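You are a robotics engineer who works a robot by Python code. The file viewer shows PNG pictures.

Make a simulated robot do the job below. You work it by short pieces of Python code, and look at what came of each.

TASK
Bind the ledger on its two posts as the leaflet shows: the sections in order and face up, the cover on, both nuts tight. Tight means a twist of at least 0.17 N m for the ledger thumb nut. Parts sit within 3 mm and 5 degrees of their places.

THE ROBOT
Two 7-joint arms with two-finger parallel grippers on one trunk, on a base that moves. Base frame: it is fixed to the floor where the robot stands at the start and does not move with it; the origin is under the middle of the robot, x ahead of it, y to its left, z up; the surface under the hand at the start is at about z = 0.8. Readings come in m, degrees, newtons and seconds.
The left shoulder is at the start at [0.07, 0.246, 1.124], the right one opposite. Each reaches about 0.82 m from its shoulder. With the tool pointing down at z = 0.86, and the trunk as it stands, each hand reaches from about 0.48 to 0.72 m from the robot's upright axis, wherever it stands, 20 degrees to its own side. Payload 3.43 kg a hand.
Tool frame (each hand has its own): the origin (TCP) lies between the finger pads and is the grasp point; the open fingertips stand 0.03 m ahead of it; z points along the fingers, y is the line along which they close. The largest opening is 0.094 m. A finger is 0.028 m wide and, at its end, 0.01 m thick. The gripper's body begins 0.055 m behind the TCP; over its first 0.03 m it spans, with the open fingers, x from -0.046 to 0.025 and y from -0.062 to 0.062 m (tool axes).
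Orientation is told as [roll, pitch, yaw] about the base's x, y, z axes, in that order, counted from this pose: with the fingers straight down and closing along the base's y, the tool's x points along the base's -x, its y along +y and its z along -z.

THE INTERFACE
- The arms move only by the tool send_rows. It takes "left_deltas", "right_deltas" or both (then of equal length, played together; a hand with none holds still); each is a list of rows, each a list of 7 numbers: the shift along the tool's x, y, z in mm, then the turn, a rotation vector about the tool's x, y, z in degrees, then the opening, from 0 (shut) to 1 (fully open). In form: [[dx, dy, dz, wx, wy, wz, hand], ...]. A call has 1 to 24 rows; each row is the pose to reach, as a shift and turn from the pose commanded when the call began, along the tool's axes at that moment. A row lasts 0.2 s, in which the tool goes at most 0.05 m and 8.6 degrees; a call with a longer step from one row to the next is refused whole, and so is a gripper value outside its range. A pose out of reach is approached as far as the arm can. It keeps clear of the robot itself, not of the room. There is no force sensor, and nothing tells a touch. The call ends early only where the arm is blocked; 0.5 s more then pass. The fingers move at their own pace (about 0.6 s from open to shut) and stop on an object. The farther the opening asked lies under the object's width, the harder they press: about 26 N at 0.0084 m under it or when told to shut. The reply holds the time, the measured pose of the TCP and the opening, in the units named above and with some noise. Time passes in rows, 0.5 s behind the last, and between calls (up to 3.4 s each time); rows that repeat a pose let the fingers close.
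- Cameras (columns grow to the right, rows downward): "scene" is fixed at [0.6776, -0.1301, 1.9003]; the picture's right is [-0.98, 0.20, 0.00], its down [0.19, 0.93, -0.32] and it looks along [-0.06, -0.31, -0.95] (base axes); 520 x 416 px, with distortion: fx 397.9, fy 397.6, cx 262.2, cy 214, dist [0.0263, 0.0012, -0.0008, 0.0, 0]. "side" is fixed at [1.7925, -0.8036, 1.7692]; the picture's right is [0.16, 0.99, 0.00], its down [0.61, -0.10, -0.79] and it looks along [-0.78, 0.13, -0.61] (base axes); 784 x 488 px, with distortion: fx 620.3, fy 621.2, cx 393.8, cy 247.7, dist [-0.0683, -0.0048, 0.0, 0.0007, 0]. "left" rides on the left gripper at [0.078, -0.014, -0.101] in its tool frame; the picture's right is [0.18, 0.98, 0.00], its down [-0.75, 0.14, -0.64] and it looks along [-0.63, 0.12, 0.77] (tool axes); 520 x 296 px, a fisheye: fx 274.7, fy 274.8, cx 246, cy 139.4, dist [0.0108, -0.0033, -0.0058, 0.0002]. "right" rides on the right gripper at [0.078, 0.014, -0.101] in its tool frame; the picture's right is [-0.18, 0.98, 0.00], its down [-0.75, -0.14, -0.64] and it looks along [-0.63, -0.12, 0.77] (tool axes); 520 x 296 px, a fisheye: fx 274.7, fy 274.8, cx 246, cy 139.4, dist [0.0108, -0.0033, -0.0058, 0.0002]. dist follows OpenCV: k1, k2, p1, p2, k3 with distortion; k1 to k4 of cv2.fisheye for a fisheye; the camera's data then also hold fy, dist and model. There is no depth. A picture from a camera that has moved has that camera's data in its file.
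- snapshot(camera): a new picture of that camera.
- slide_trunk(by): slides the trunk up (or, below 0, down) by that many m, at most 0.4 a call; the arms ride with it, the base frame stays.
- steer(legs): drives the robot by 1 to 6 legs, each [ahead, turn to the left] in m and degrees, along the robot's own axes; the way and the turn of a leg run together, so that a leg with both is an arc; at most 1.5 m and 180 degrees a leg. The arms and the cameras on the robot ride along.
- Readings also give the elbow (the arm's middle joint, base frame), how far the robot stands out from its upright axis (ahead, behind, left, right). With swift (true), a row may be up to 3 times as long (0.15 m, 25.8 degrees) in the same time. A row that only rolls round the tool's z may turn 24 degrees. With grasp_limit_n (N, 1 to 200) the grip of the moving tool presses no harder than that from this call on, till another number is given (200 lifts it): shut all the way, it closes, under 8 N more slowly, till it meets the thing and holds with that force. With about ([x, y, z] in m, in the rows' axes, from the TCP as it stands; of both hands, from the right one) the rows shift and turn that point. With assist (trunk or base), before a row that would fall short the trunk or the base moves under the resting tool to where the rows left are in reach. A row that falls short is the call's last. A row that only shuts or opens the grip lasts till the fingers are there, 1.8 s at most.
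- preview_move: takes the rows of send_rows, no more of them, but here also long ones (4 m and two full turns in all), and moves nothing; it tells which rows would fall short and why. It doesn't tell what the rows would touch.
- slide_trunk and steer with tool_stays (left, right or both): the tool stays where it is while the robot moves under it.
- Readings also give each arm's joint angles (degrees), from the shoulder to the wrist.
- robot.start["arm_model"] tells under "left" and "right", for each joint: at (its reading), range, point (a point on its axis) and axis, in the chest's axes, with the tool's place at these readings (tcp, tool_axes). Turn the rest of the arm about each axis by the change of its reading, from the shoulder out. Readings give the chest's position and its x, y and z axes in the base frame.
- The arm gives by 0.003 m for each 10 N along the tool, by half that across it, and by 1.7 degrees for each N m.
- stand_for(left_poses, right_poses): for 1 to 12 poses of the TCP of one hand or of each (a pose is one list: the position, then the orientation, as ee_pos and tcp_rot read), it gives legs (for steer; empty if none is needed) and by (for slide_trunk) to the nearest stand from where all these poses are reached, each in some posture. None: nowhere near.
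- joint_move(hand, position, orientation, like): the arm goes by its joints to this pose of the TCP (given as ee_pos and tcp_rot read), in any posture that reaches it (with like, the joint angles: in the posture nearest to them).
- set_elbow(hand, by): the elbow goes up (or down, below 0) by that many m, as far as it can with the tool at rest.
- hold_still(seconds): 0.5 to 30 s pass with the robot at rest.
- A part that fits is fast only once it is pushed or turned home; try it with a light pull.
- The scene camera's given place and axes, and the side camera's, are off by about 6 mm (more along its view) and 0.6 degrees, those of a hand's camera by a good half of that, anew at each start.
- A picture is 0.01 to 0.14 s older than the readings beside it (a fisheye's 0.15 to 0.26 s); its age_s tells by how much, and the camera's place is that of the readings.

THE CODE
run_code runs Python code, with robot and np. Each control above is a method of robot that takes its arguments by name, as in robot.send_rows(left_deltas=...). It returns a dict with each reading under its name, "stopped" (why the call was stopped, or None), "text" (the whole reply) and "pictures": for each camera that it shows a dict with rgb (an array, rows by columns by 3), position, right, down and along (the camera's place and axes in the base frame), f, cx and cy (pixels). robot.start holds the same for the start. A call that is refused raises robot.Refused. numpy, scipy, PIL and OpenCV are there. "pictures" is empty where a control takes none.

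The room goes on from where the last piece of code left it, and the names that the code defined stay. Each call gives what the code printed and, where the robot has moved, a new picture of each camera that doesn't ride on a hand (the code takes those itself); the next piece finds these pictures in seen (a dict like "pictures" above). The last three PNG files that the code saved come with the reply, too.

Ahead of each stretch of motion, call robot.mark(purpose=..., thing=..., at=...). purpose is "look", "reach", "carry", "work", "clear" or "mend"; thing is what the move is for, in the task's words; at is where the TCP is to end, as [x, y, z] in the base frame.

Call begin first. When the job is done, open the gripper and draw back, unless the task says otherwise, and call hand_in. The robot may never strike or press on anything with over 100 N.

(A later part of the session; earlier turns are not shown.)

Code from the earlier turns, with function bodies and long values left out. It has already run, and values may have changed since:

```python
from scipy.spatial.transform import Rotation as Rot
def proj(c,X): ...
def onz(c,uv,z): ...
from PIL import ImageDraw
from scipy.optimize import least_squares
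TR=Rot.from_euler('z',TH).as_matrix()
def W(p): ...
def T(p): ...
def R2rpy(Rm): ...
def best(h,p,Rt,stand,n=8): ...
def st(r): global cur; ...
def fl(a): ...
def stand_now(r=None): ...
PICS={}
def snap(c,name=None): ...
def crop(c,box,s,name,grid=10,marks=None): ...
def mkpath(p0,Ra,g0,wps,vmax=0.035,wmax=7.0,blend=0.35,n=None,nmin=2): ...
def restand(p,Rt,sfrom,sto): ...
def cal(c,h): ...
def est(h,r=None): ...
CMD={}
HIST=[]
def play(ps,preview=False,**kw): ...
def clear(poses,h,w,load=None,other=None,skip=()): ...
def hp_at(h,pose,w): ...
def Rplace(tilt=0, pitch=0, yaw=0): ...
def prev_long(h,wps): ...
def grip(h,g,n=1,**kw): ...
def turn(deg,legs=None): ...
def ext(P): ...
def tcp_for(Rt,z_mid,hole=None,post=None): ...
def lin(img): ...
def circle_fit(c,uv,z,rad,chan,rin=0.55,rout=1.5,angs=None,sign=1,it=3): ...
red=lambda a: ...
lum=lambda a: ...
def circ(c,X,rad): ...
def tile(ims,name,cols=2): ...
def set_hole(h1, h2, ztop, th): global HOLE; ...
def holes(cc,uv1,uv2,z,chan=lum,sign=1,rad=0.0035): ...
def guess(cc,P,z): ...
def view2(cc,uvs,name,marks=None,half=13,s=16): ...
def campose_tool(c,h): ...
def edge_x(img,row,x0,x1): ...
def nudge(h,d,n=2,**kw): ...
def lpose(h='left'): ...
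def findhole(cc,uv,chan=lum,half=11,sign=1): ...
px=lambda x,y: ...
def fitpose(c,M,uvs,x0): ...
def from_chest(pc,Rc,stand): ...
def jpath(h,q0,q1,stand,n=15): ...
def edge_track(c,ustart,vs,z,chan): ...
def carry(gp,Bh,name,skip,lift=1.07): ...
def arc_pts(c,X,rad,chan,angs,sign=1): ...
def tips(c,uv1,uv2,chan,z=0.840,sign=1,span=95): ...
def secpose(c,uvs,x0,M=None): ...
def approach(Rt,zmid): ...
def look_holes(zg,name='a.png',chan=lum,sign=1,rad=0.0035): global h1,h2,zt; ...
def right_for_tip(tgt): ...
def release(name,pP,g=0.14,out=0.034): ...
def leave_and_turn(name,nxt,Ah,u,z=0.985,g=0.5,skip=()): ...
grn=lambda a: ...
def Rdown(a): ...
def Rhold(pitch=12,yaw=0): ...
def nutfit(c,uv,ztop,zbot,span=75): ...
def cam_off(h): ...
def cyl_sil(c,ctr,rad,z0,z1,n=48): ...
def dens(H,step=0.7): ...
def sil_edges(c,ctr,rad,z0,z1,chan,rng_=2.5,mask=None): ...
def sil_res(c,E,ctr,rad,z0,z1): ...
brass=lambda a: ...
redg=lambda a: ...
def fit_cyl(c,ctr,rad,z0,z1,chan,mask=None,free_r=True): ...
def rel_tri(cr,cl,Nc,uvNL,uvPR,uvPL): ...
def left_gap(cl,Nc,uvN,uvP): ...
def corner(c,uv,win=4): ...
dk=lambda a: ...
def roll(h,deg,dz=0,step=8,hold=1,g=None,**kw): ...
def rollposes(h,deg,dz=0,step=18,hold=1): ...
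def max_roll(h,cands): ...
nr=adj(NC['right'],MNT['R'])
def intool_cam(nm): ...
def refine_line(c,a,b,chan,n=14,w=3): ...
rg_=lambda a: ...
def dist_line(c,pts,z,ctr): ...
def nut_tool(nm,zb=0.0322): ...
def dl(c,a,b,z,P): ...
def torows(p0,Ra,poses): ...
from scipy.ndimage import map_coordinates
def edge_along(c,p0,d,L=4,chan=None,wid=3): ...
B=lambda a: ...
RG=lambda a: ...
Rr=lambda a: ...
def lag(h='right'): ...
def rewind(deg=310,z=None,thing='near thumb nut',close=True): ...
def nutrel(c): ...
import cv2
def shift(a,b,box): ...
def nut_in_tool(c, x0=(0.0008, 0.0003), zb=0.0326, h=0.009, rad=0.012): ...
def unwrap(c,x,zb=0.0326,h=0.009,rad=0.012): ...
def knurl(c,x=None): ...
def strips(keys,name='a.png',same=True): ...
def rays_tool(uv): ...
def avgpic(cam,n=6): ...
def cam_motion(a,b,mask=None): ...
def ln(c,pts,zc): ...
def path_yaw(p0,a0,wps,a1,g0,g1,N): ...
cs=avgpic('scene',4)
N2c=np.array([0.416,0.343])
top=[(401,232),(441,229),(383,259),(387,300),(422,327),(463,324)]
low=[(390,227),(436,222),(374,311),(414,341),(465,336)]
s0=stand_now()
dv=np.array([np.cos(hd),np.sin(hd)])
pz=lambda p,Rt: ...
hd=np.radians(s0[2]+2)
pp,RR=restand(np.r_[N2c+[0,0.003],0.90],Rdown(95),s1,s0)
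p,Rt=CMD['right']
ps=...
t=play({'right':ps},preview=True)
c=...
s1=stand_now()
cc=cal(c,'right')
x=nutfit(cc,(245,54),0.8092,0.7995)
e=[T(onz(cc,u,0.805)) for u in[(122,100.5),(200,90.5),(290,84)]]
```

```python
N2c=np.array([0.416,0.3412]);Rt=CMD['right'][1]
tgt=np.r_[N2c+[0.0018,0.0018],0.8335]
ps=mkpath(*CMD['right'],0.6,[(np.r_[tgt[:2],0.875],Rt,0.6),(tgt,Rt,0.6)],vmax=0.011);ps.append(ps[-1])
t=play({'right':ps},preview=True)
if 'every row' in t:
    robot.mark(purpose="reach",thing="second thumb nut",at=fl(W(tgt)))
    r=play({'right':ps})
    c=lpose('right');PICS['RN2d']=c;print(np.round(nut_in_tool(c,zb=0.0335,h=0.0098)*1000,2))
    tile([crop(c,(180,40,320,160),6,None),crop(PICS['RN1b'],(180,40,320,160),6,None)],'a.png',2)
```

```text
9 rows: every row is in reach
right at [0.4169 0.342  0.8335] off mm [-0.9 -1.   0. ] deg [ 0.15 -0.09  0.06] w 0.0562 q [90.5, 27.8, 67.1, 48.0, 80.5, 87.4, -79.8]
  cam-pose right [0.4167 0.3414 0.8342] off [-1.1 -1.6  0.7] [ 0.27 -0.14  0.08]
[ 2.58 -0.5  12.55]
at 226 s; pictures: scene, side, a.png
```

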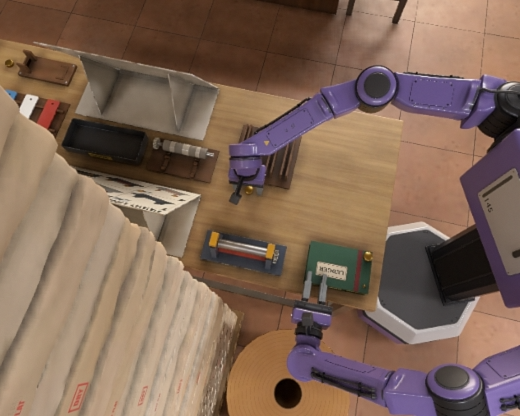

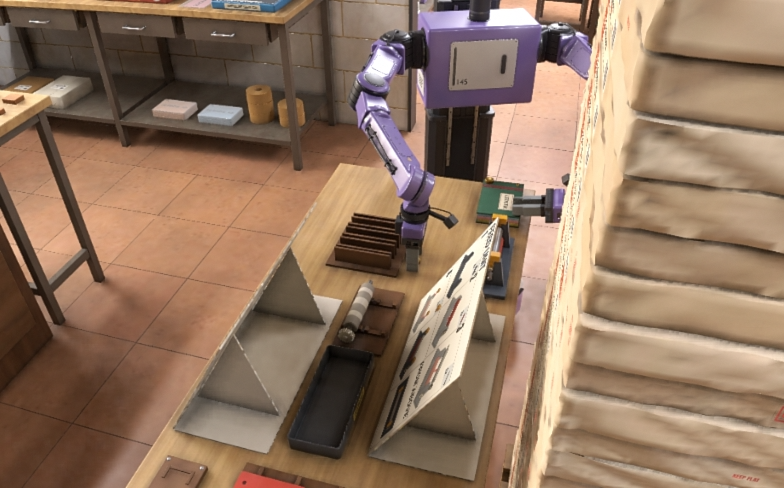

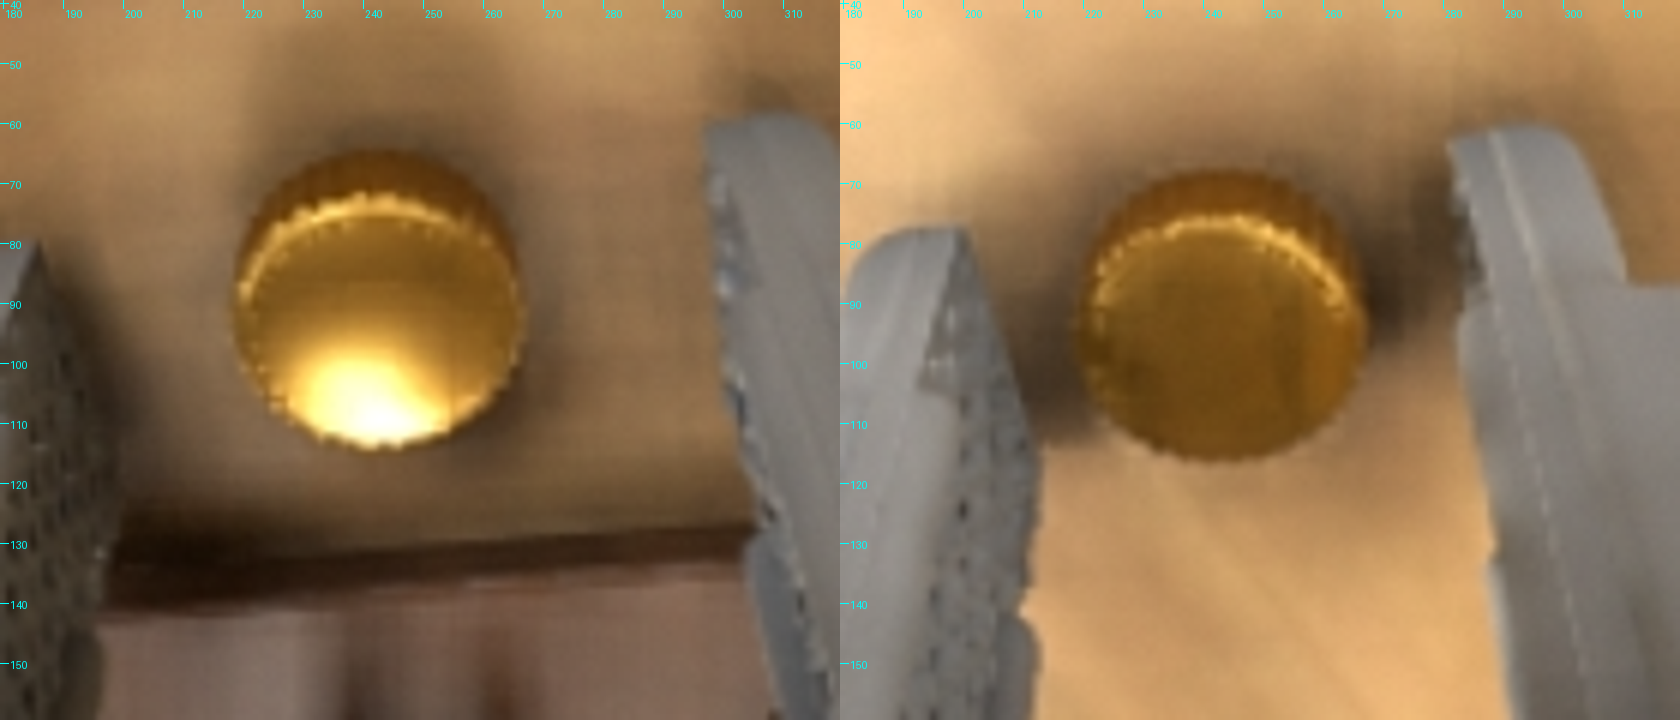

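```python
p,Rt=CMD['right'];p1=p+Rt@np.array([0.0019,-0.0004,0.0012])
r=play({'right':[(p1,Rt,0.45),(p1,Rt,0.34),(p1,Rt,0),(p1,Rt,0)]})
c=lpose('right');PICS['RN2e']=c;print(np.round(nut_in_tool(c,zb=0.0326,h=0.0098)*1000,2),np.round(nut_in_tool(PICS['RN1c'],zb=0.0326,h=0.0098)*1000,2),np.round(nut_in_tool(PICS['RN1g'],zb=0.0326,h=0.0098)*1000,2))
tile([crop(c,(200,50,290,130),8,None),crop(PICS['RN1c'],(200,50,290,130),8,None)],'a.png',2)
```

```text
right at [0.4164 0.3434 0.8318] off mm [-0.8 -1.4 -0.5] deg [ 0.18 -0.1   0.06] w 0.0242 q [90.3, 27.6, 67.2, 47.9, 80.5, 87.2, -79.6]
  cam-pose right [0.4166 0.3422 0.8327] off [-0.6 -2.7  0.4] [ 0.17 -0.07 -0.02]
[ 0.03  0.19 12.75] [ 1.29  0.26 11.89] [ 0.77  0.19 13.02]
at 228 s; pictures: scene, side, a.png
```

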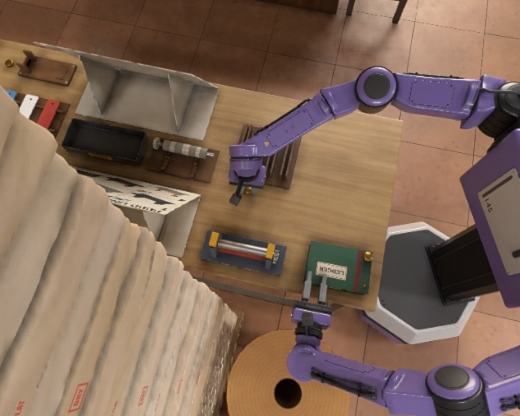

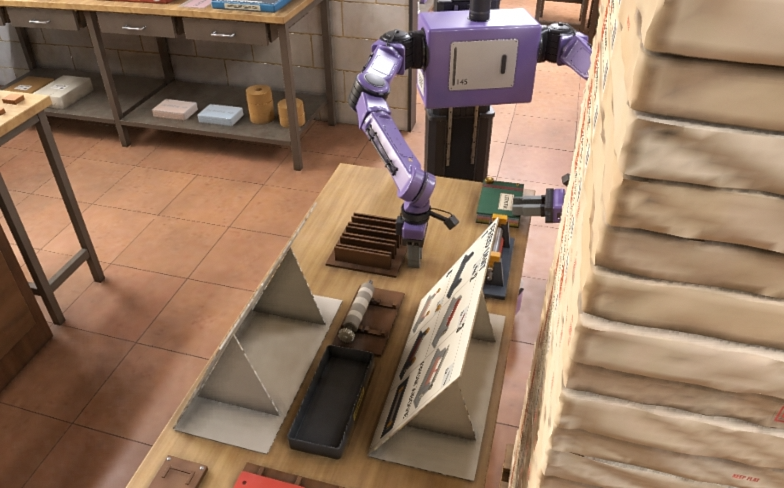

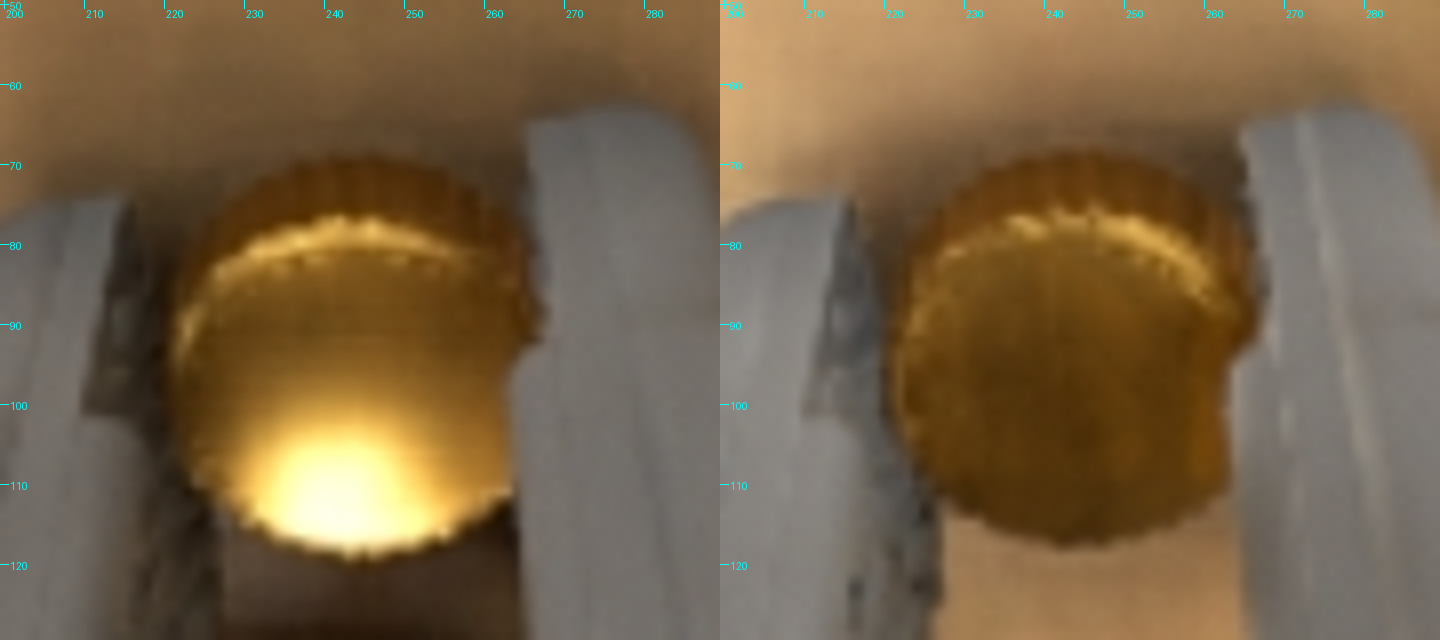

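```python
NT2=np.array([0.0003,0.0002,0.0324])
for k in('AL1','LH30'):
    c=cal(PICS[k],'left')
    uvp={'AL1':(411.3,152.5),'LH30':(409.3,149.5)}[k];uvn={'AL1':(384.3,78.3),'LH30':(381.8,76.0)}[k]
    print(k,'far post',T(onz(c,uvp,0.8345)),'nut1',T(onz(c,uvn,0.8412)))
crop(PICS['LH30'],(355,55,435,170),8,'a.png',10,[(409.3,149.5),(381.8,76.0)])
HP=np.array([0.0485,0.5512,0.9166])
p,Rt=CMD['right']
ps=path_yaw(p,95,[np.r_[p[:2],0.885],np.array([0.37,0.365,0.925]),np.array([0.11,0.485,0.93]),HP],228,0,0,20)
print(np.round([q[0] for q in ps],3)[:6])
LHP=hp_at('left',est('left'),0.028)
print(clear(ps,'right',0.024,other=LHP,skip=('table',)))
print(robot.preview_move(right_deltas=torows(*CMD['right'],ps))['text'])
rp=[(np.r_[HP[:2],0.864],Rdown(a)) for a in range(228,-83,-10)];print(clear(rp,'right',0.04,other=LHP,skip=('table','ledger')))
```

```text
AL1 far post [0.0479 0.5514 0.8345] nut1 [0.0503 0.4705 0.8412]
LH30 far post [0.0477 0.5479 0.8345] nut1 [0.0512 0.4666 0.8412]
[[0.417 0.345 0.841]
 [0.417 0.345 0.865]
 [0.409 0.348 0.888]
 [0.392 0.355 0.906]
 [0.372 0.364 0.919]
 [0.349 0.375 0.925]]
{'rack': (0.01, 1), 'roller': (0.03, 0), 'leaf1': (0.071, 0), 'ledger': (0.052, 19), 'hand': (0.062, 14)}
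every row is in reach
{'roller': (0.112, 21), 'hand': (0.031, 17)}
at 228 s; pictures: scene, side, a.png
```

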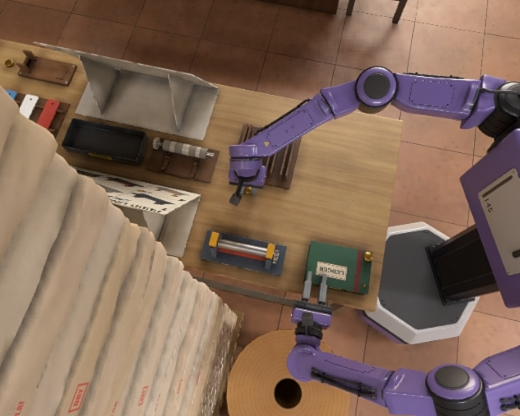

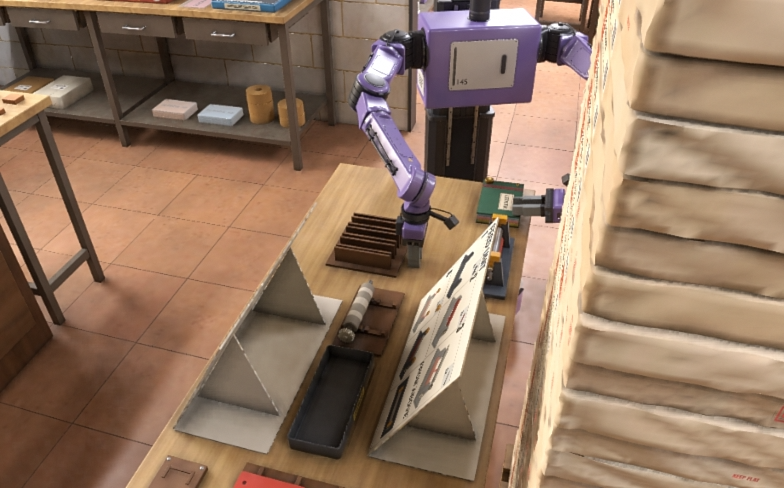

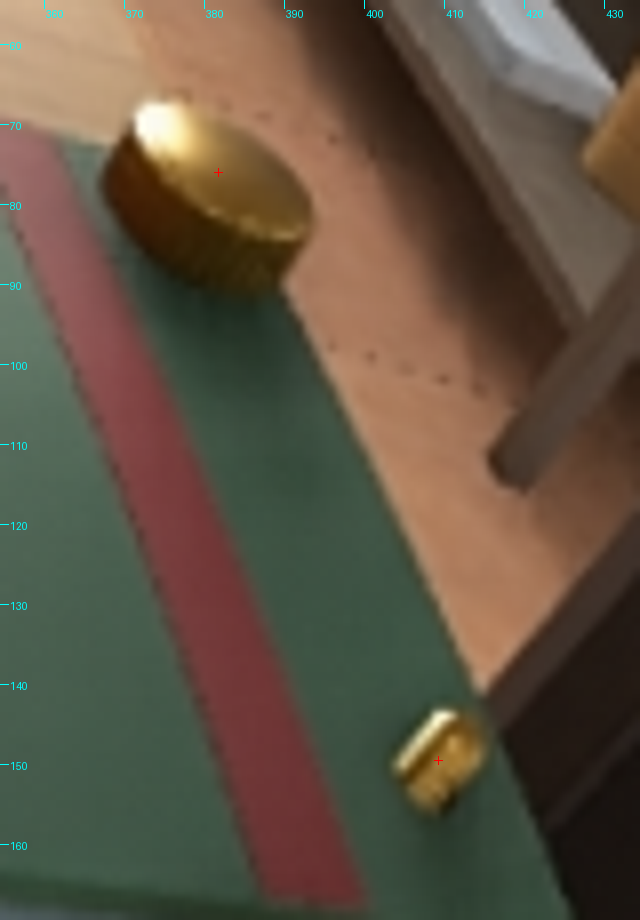

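```python
HP=np.array([0.049,0.5510,0.9166])
ps=path_yaw(p,95,[np.r_[p[:2],0.885],np.array([0.37,0.37,0.925]),np.array([0.11,0.485,0.93]),HP],228,0,0,20);ps.append(ps[-1])
pl,Rl=CMD['left'];pls=[(pl+[0,0,-0.0012*min(1,(i+1)/5)],Rl,0.3) for i in range(len(ps))]
robot.mark(purpose="carry",thing="second thumb nut to the far post",at=fl(W(np.r_[HP[:2],0.87])))
r=play({'right':ps,'left':pls})
snap('right');cr=avgpic('right',4);cl=avgpic('left',4);PICS['RN2f']=cr;PICS['LH31']=cl
print(campose_tool(cr,'right')[0],np.round(nut_in_tool(cr,zb=0.0324,h=0.0098)*1000,2))
tile([crop(cl,(385,70,475,170),8,None),crop(cr,(205,20,295,125),8,None)],'a.png',2)
crop(cr,(0,0,520,296),2,'b.png',50);
```

```text
right at [0.0467 0.549  0.9159] off mm [-2.3 -2.  -0.7] deg [ 0.19 -0.3   0.13] w 0.0242 q [107.6, 10.1, 72.2, 101.8, 79.2, 86.3, -143.3]
left at [0.1757 0.5806 0.8538] off mm [1.  0.9 4.9] deg [-0.67 -0.26  0.15] w 0.0281 q [91.3, 13.5, 33.5, 57.2, 65.8, -95.3, 75.9]
[0.0451 0.5478 0.9145] [ 1.58  0.91 11.75]
at 232 s; pictures: scene, side, a.png, b.png
```

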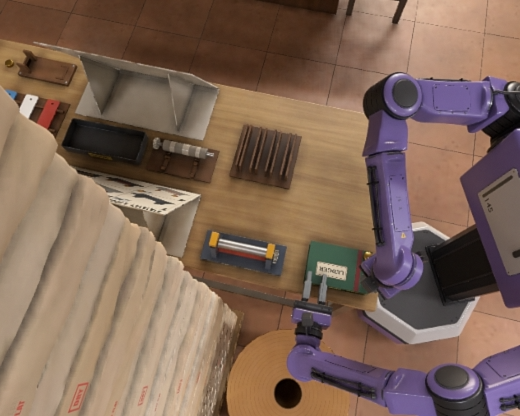

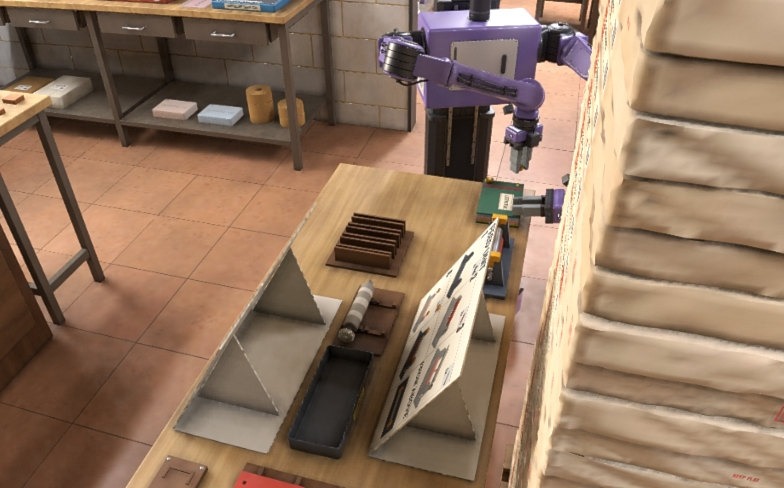

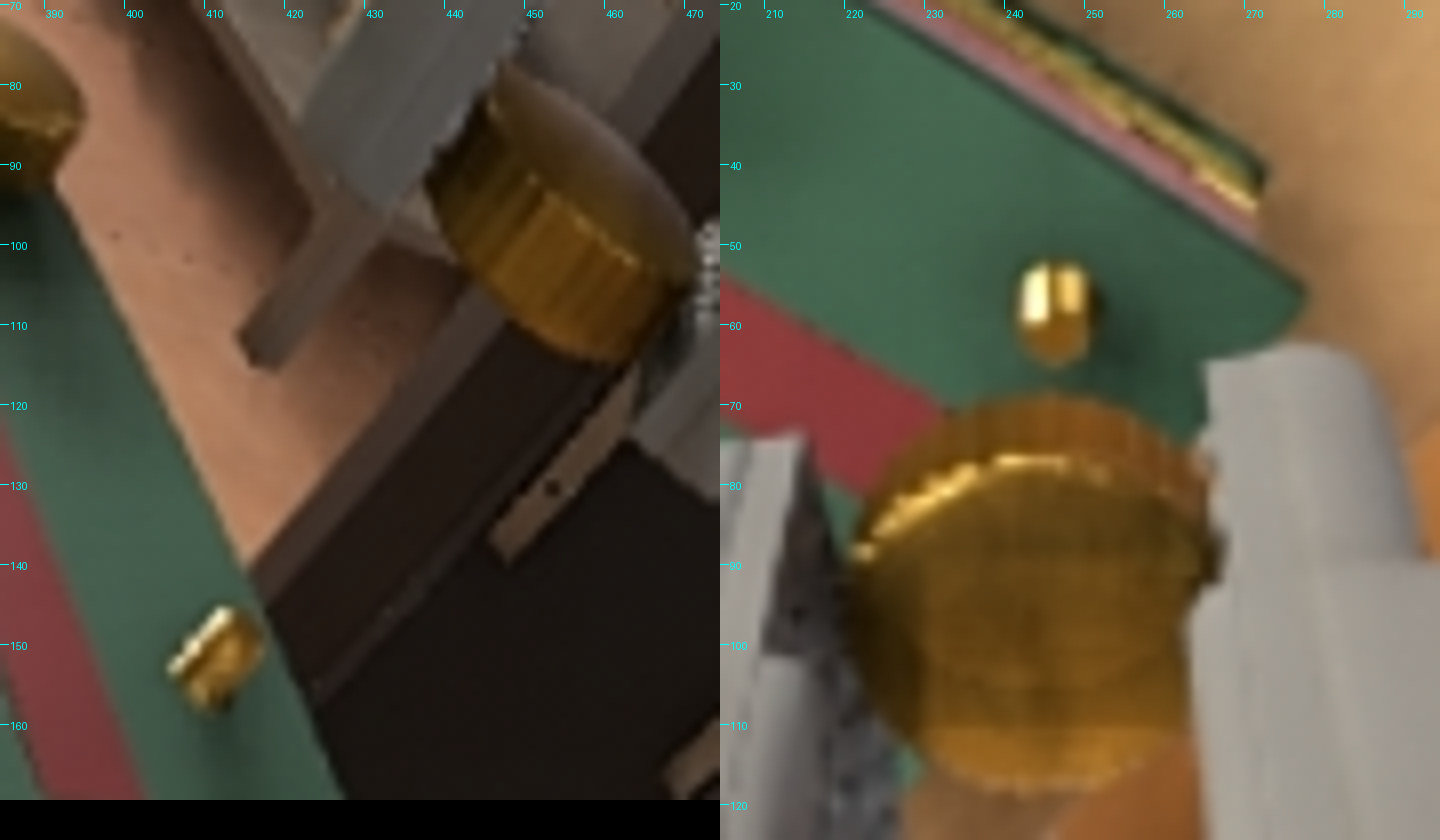

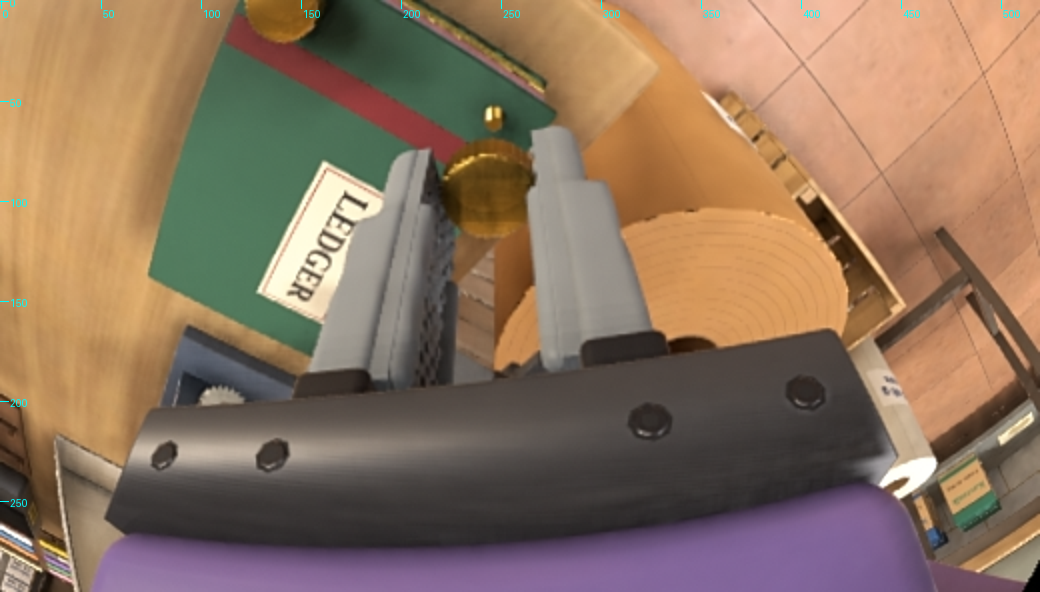

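```python
ccr=cal(cr,'right');ccl=cal(cl,'left')
pt,Rt_=campose_tool(cr,'right');NT2=np.array([0.0006,0.0003,0.0324]);Nc=pt+Rt_@(NT2-[0,0,0.0049]);print('nut centre',Nc)
uvN=np.array([454.5,96.5])
def overlay_cyl(c,ctr,rad,z0,z1):
    a=np.linspace(0,2*np.pi,24,endpoint=False)
    return list(np.vstack([proj(c,W([ctr[0],ctr[1],z])+rad*np.c_[np.cos(a),np.sin(a),0*a]) for z in(z0,z1)]))
X,c2=rel_tri(ccr,ccl,Nc,uvN,(246.2,58.5),(411.3,151.7))
def dots(c,box,s,pts):
    im=crop(c,box,s,None);d=ImageDraw.Draw(im)
    for u,v in pts:
        X_=(u-box[0]+.5)*s;Y_=(v-box[1]+.5)*s;d.ellipse([X_-1.5,Y_-1.5,X_+1.5,Y_+1.5],fill=(0,255,255))
    return im
tile([dots(c2,(400,70,480,165),10,overlay_cyl(c2,Nc,0.012,Nc[2]-0.0049,Nc[2]+0.0049)+overlay_cyl(c2,X,0.003,X[2]-0.0035,X[2]+0.0035)),dots(ccr,(210,40,280,125),10,overlay_cyl(ccr,Nc,0.012,Nc[2]-0.0049,Nc[2]+0.0049)+overlay_cyl(ccr,X,0.003,X[2]-0.0035,X[2]+0.0035))],'a.png',2)
```

```text
nut centre [0.0446 0.5476 0.887 ]
left shift mm [-0.8  1.8 -1.8] post centre [0.047  0.551  0.8325] [array([ 0.6, -0. ]), array([-0.4, -0.4])] post-nut mm [  2.4   3.3 -54.6]
at 232 s; pictures: a.png
```

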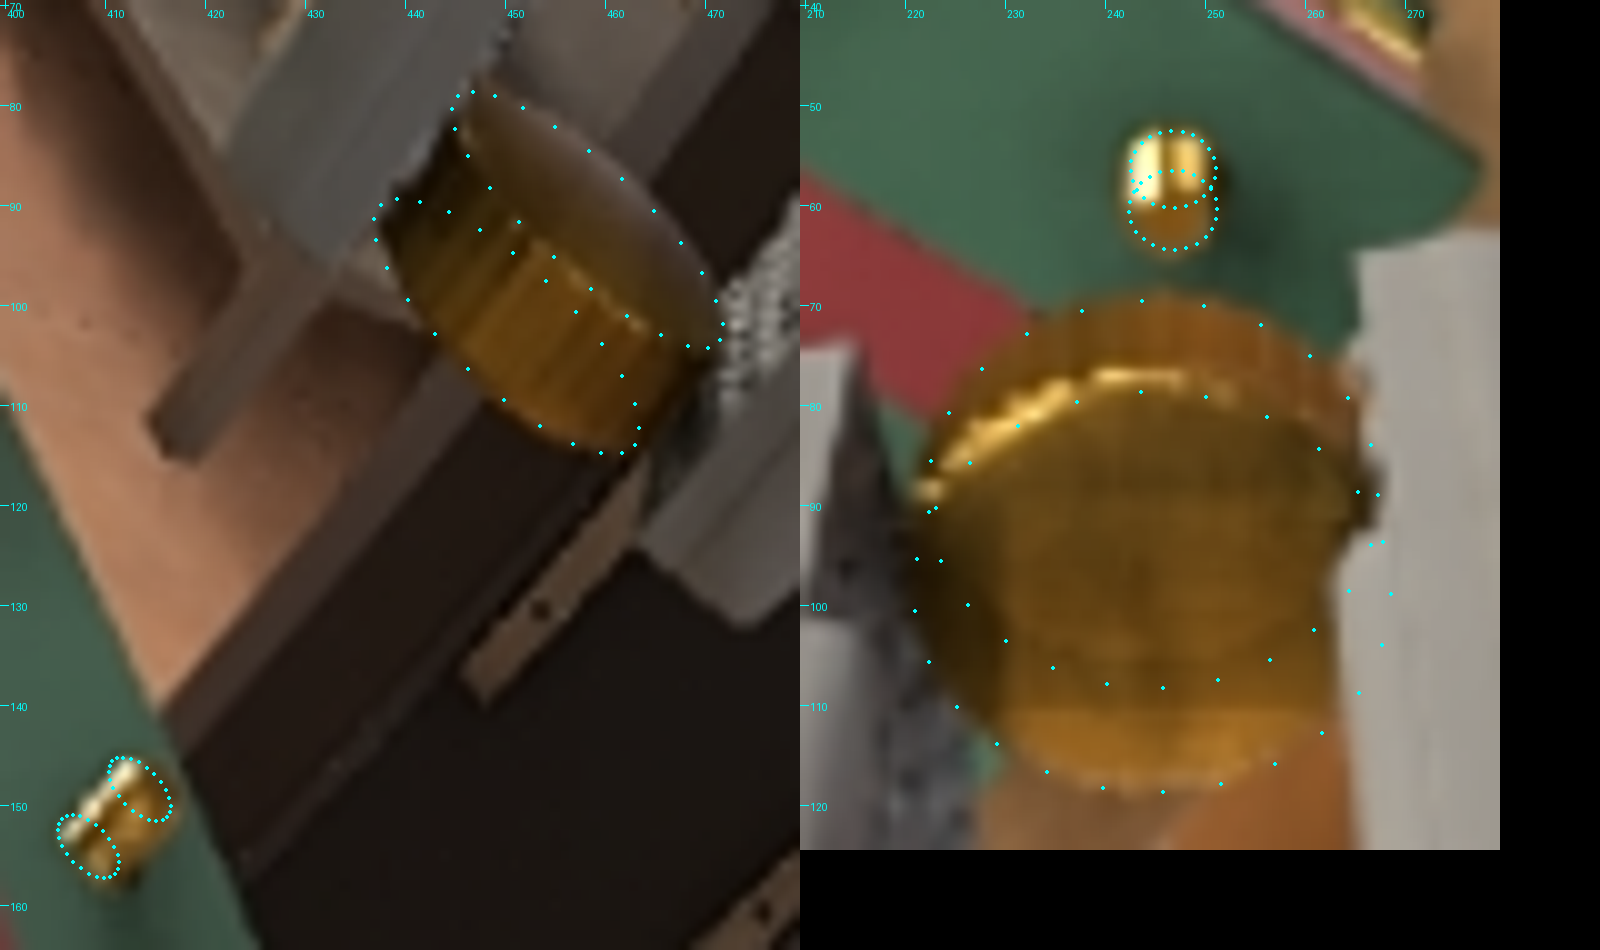

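```python
PF=X.copy();REF_R=ccr;REF_L=c2;REF_N=Nc.copy()
p,Rt=CMD['right'];p1=p+np.array([0.0022,0.0030,-0.0405])
ps=mkpath(p,Rt,0,[(np.r_[p1[:2],p[2]-0.015],Rt,0),(p1,Rt,0)],vmax=0.011);ps.append(ps[-1])
r=play({'right':ps})
snap('right');cr=avgpic('right',4);cl=avgpic('left',4);PICS['RN2g']=cr;PICS['LH32']=cl
print(campose_tool(cr,'right')[0])
tile([crop(cl,(385,105,455,175),10,None),crop(cr,(180,30,320,170),5,None)],'a.png',2)
crop(cr,(0,0,400,200),4,'b.png',20);
```

```text
right at [0.0488 0.5521 0.8751] off mm [-2.4 -1.9 -1. ] deg [ 0.15 -0.27  0.09] w 0.0242 q [102.1, 8.8, 70.1, 100.0, 74.9, 83.5, -141.4]
[0.0476 0.551  0.8759]
at 234 s; pictures: scene, side, a.png, b.png
```

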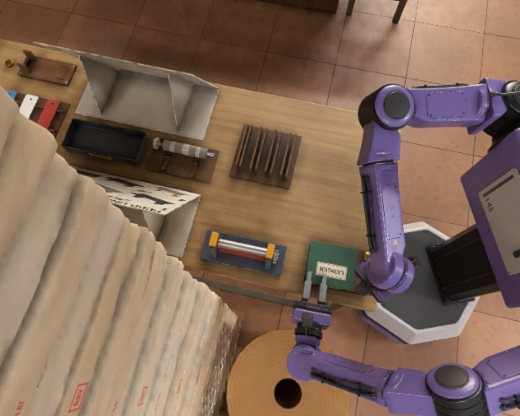

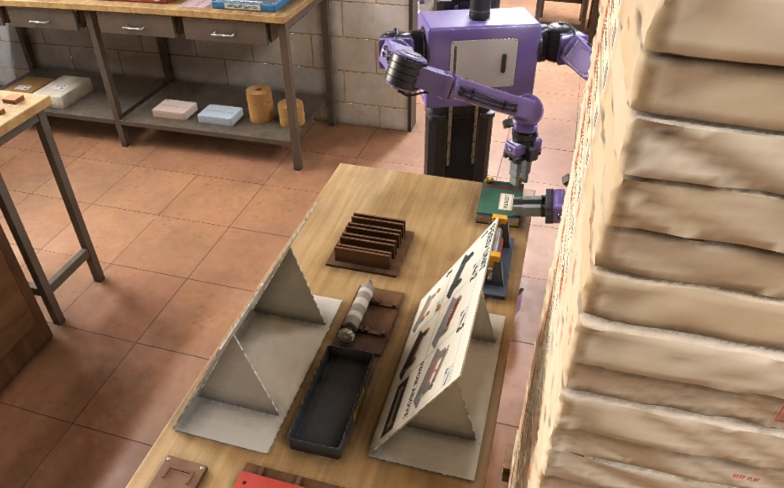

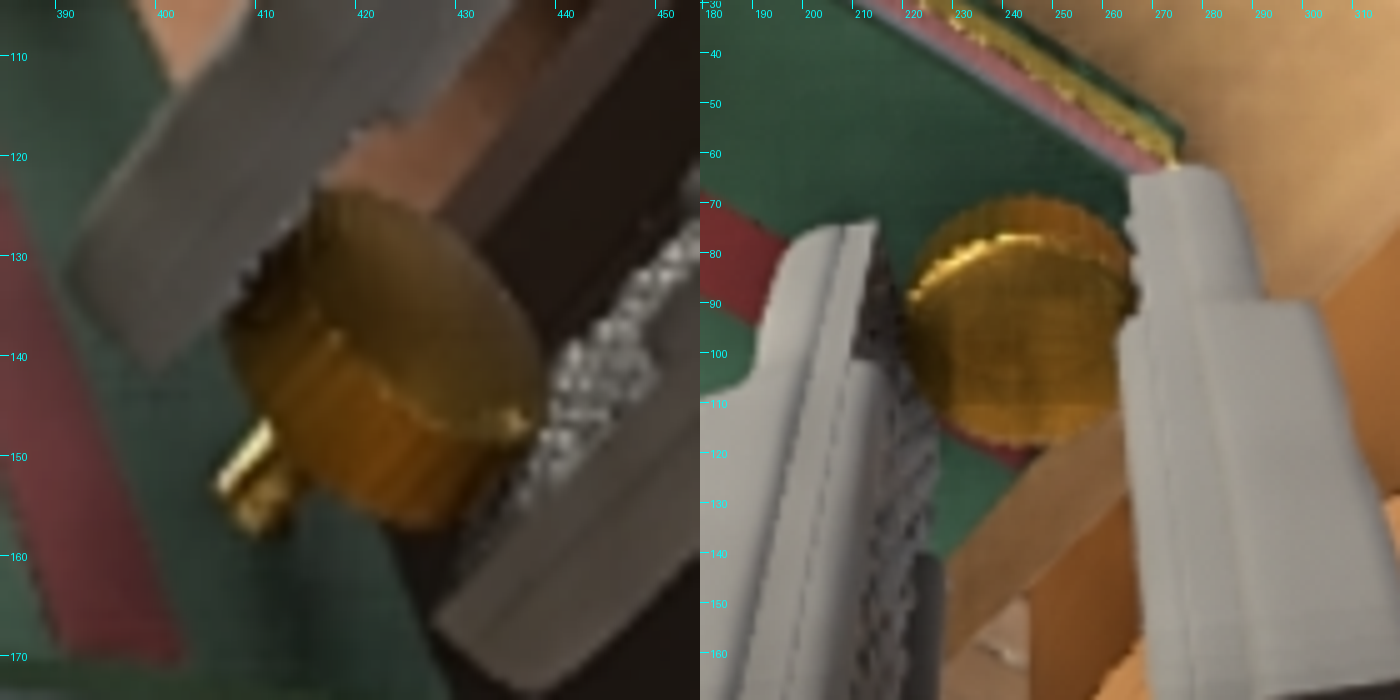

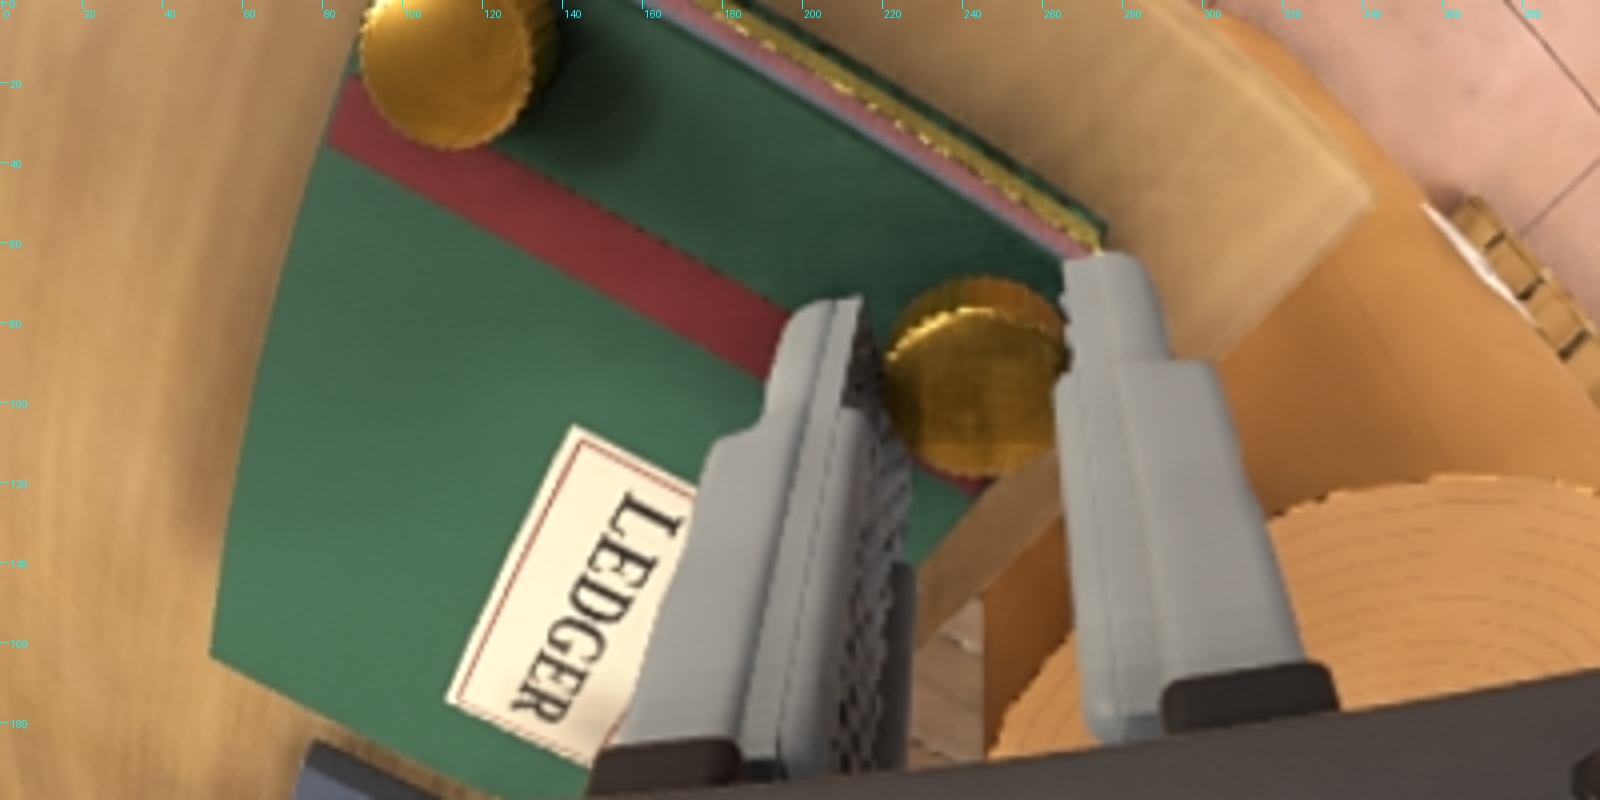

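```python
from scipy.ndimage import spline_filter
def feat(c):
    a=c['rgb'].astype(np.float32);f=np.log(a[...,0]+10)-0.6*np.log(a[...,1]+10)
    return cv2.GaussianBlur(f,(0,0),0.7)
def cover_align(ref,cur,zc,x0=None,occl=None):
    m=np.zeros((296,520),np.uint8)
    cv2.fillPoly(m,[np.array([(108,22),(150,27),(200,48),(222,62),(190,72),(186,105),(160,128),(150,160),(150,182),(68,140),(85,80)],np.int32)],1)
    A=feat(ref);gy,gx=np.gradient(A);gm=np.hypot(gx,gy);yy,xx=np.nonzero((m>0)&(gm>0.03))
    Xs=np.array([T(onz(ref,u,zc)) for u in zip(xx,yy)]);vals=A[yy,xx]
    p0,R0=campose_tool(cur,'right');x=np.full(6,1e-3) if x0 is None else np.array(x0)
    def pr(x):
        Rr_=Rot.from_rotvec(x[:3],degrees=True).as_matrix()@R0;return proj(nr,(Xs-(p0+x[3:]/1000))@Rr_)
    om=np.zeros((296,520),np.uint8)
    cv2.fillPoly(om,[np.array([(196,72),(218,68),(222,62),(262,58),(292,56),(335,166),(520,150),(520,296),(0,296),(60,205),(142,196),(148,178),(172,105),(186,98)],np.int32)],1)
    if occl is not None: cv2.fillPoly(om,[np.array(occl,np.int32)],1)
    q=pr(x);ok=(q[:,0]>3)&(q[:,1]>3)&(q[:,1]<290);ok[ok]&=om[q[ok,1].astype(int),q[ok,0].astype(int)]==0
    Xs=Xs[ok];vals=vals[ok]
    Bf=feat(cur)
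    for sg in(2.0,0.01):
        Bs=spline_filter(cv2.GaussianBlur(Bf,(0,0),sg) if sg>0.1 else Bf,3)
        def res(y):
            q=pr(y[:6]);v=map_coordinates(Bs,[q[:,1],q[:,0]],order=3,prefilter=False,mode='nearest')
            return np.r_[v*y[6]+y[7]-vals,y[:3]*0.5]
        s=least_squares(res,np.r_[x,1,0.001],loss='cauchy',f_scale=0.08,jac='3-point');x=s.x[:6]
    Rr_=Rot.from_rotvec(x[:3],degrees=True).as_matrix()@R0
    return p0+x[3:]/1000,Rr_,np.round(x,2),len(vals),round(float(np.median(np.abs(s.fun))),3)
for zc in(0.828,0.829,0.830):
    pt,Rt_,x_,n_,e_=cover_align(REF_R,cr,zc,occl=[(85,0),(142,0),(140,30),(120,42),(92,32)])
    Pz=T(onz(REF_R,(246.2,58.5),zc+0.0035));Nb=pt+Rt_@NT2
    print(zc,x_,n_,e_,'post - nut bottom',np.round((Pz-Nb)*1000,2))
# left camera: keep the post on its pixel, find the nut
ccl=cal(cl,'left');Nc=pt+Rt_@(NT2-[0,0,0.0049])
print('post shift in left',shift(PICS['LH31'],cl,(325,100,356,140)))
c2b=dict(REF_L);c2b['rgb']=cl['rgb']
pt,Rt_,x_,n_,e_=cover_align(REF_R,cr,0.829,occl=[(85,0),(142,0),(140,30),(120,42),(92,32)]);Nc=pt+Rt_@(NT2-[0,0,0.0049])
dots(c2b,(395,112,450,168),14,overlay_cyl(c2b,Nc,0.012,Nc[2]-0.0049,Nc[2]+0.0049)+overlay_cyl(c2b,PF,0.003,PF[2]-0.0035,PF[2]+0.0035)).save('a.png')
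```

```text
0.828 [-0.22  0.18  0.32 -0.22  0.38 -1.74] 2845 0.02 post - nut bottom [  0.87  -0.24 -10.28]
0.829 [-0.23  0.18  0.32 -0.24  0.37 -1.51] 2842 0.02 post - nut bottom [ 0.53 -0.5  -9.51]
0.83 [-0.22  0.18  0.32 -0.25  0.34 -1.3 ] 2835 0.02 post - nut bottom [ 0.19 -0.75 -8.72]
post shift in left [ 0.41 -0.02]
at 234 s; pictures: a.png
```

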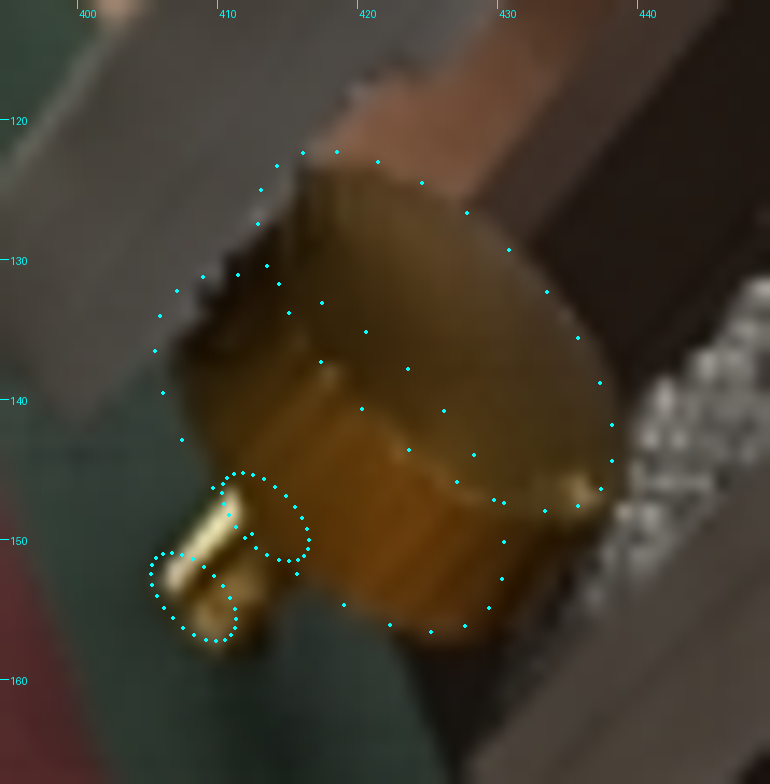

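```python
p,Rt=CMD['right'];p1=p+np.array([0.0007,-0.0005,-0.0088])
ps=[(np.r_[p1[:2],p[2]-0.002],Rt,0),(np.r_[p1[:2],p[2]-0.005],Rt,0),(np.r_[p1[:2],p[2]-0.0075],Rt,0),(p1,Rt,0),(p1,Rt,0)]
r=play({'right':ps})
cr=avgpic('right',3);cl=avgpic('left',3);PICS['RN2h']=cr;PICS['LH33']=cl
OC=[(80,0),(142,0),(140,35),(120,48),(85,38)]
pt,Rt_,x_,n_,e_=cover_align(REF_R,cr,0.829,occl=OC);Nb=pt+Rt_@NT2;Pz=T(onz(REF_R,(246.2,58.5),0.8325))
print(x_,e_,'post - nut bottom',np.round((Pz-Nb)*1000,2),'gap',(Nb[2]-0.829)*1000,np.round(nut_in_tool(cr,zb=0.0324,h=0.0098)*1000,2),np.round(nut_in_tool(PICS['RN2g'],zb=0.0324,h=0.0098)*1000,2))
print('label shift in left',shift(PICS['LH31'],cl,(325,100,356,140)))
c2b=dict(REF_L);c2b['rgb']=cl['rgb'];Nc=pt+Rt_@(NT2-[0,0,0.0049])
tile([dots(c2b,(390,117,445,173),14,overlay_cyl(c2b,Nc,0.012,Nc[2]-0.0049,Nc[2]+0.0049)+overlay_cyl(c2b,PF,0.003,PF[2]-0.0035,PF[2]+0.0035)),crop(cr,(200,50,290,135),9,None)],'a.png',2)
```

```text
right at [0.0503 0.5523 0.8695] off mm [-1.6 -1.2  2.2] deg [ 0.11 -0.26  0.11] w 0.0242 q [101.6, 8.7, 69.6, 99.7, 74.7, 83.0, -141.4]
[-0.12  0.33 -0.05 -1.26  1.59  0.06] 0.021 post - nut bottom [ 0.11 -0.73 -3.58] gap 7.081163553491088 [ 1.74  0.52 12.  ] [ 1.74  0.61 12.04]
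label shift in left [-0.4  -0.56]
at 235 s; pictures: scene, side, a.png
```

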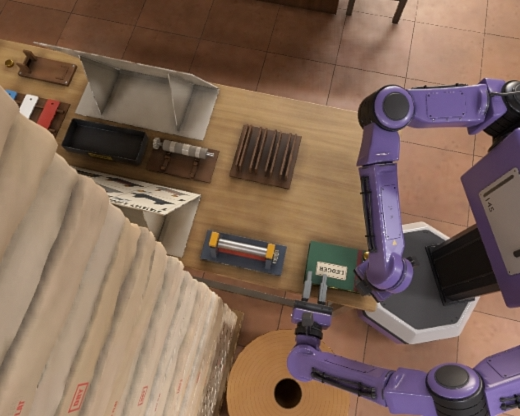

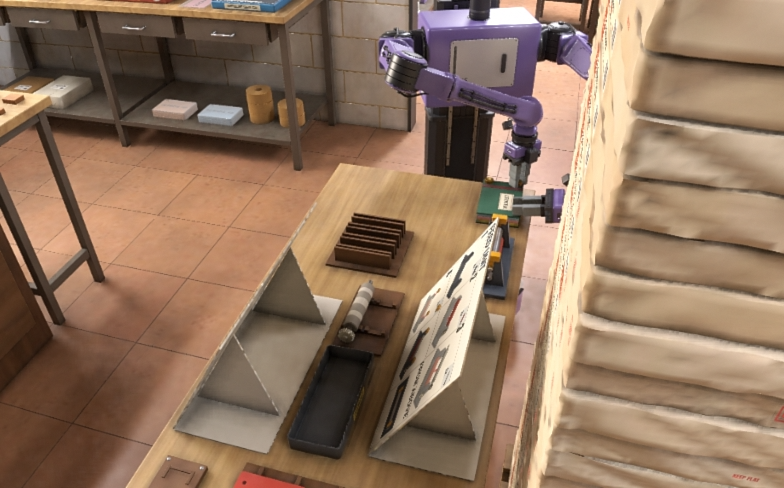

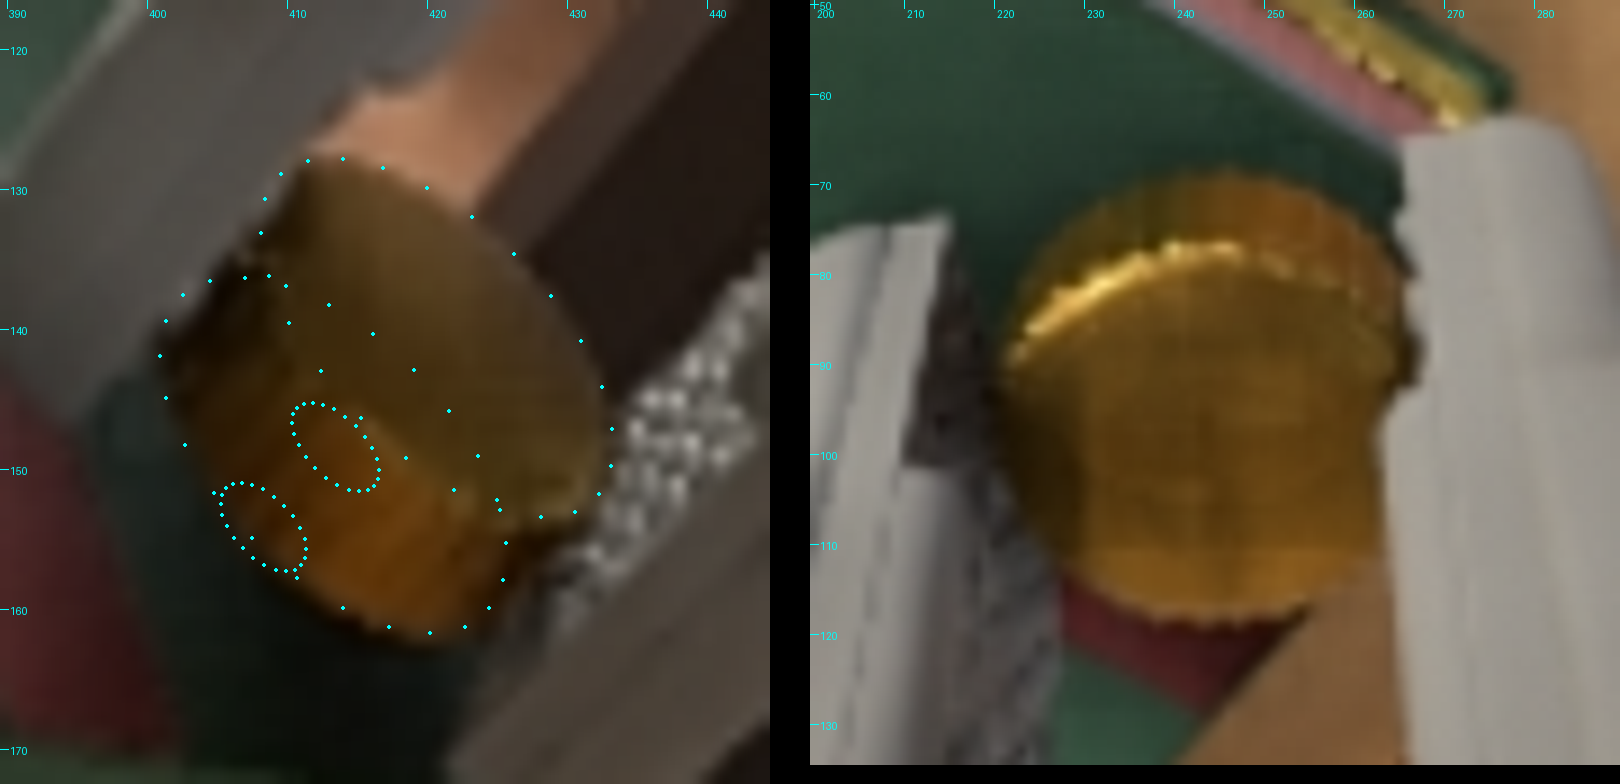

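```python
def roll2(deg,dz=0,dxy=(0,0),step=22.5,off=(0,0)):
    p,Rt=CMD['right'];ps=rollposes('right',deg,dz=dz,step=step);n=len(ps);o=np.r_[off,0]
    return [(q+np.r_[dxy,0]*min(1,(i+1)/2)+Rt@o-R_@o,R_,g) for i,(q,R_,g) in enumerate(ps)]
ps=roll2(180,dz=-0.0015,dxy=(0.0001,-0.0004),step=18,off=NT2[:2])
t=play({'right':ps},preview=True)
if 'every row' in t:
    robot.mark(purpose="work",thing="far thumb nut (screw down)",at=fl(W(ps[-1][0])))
    r=play({'right':ps})
    cr,a,b=lag();print('lag',a,b);cl=avgpic('left',3);PICS['RN2i']=cr;PICS['LH34']=cl
    print('label shift in left',shift(PICS['LH33'],cl,(325,100,356,140)))
    tile([crop(PICS['LH33'],(385,112,450,178),10,None),crop(cl,(385,112,450,178),10,None),crop(PICS['RN2h'],(200,50,290,135),7,None),crop(cr,(200,50,290,135),7,None)],'a.png',2)
```

```text
12 rows: every row is in reach
right at [0.0473 0.5504 0.8698] off mm [-3.4 -2.2  4. ] deg [ 0.13 -0.46  0.23] w 0.0242 q [89.2, 12.2, 81.7, 100.3, 57.3, 98.3, 33.2]
lag 0.2838916120036984 0.23007670135251515
label shift in left [-0.6   0.63]
at 238 s; pictures: scene, side, a.png
```

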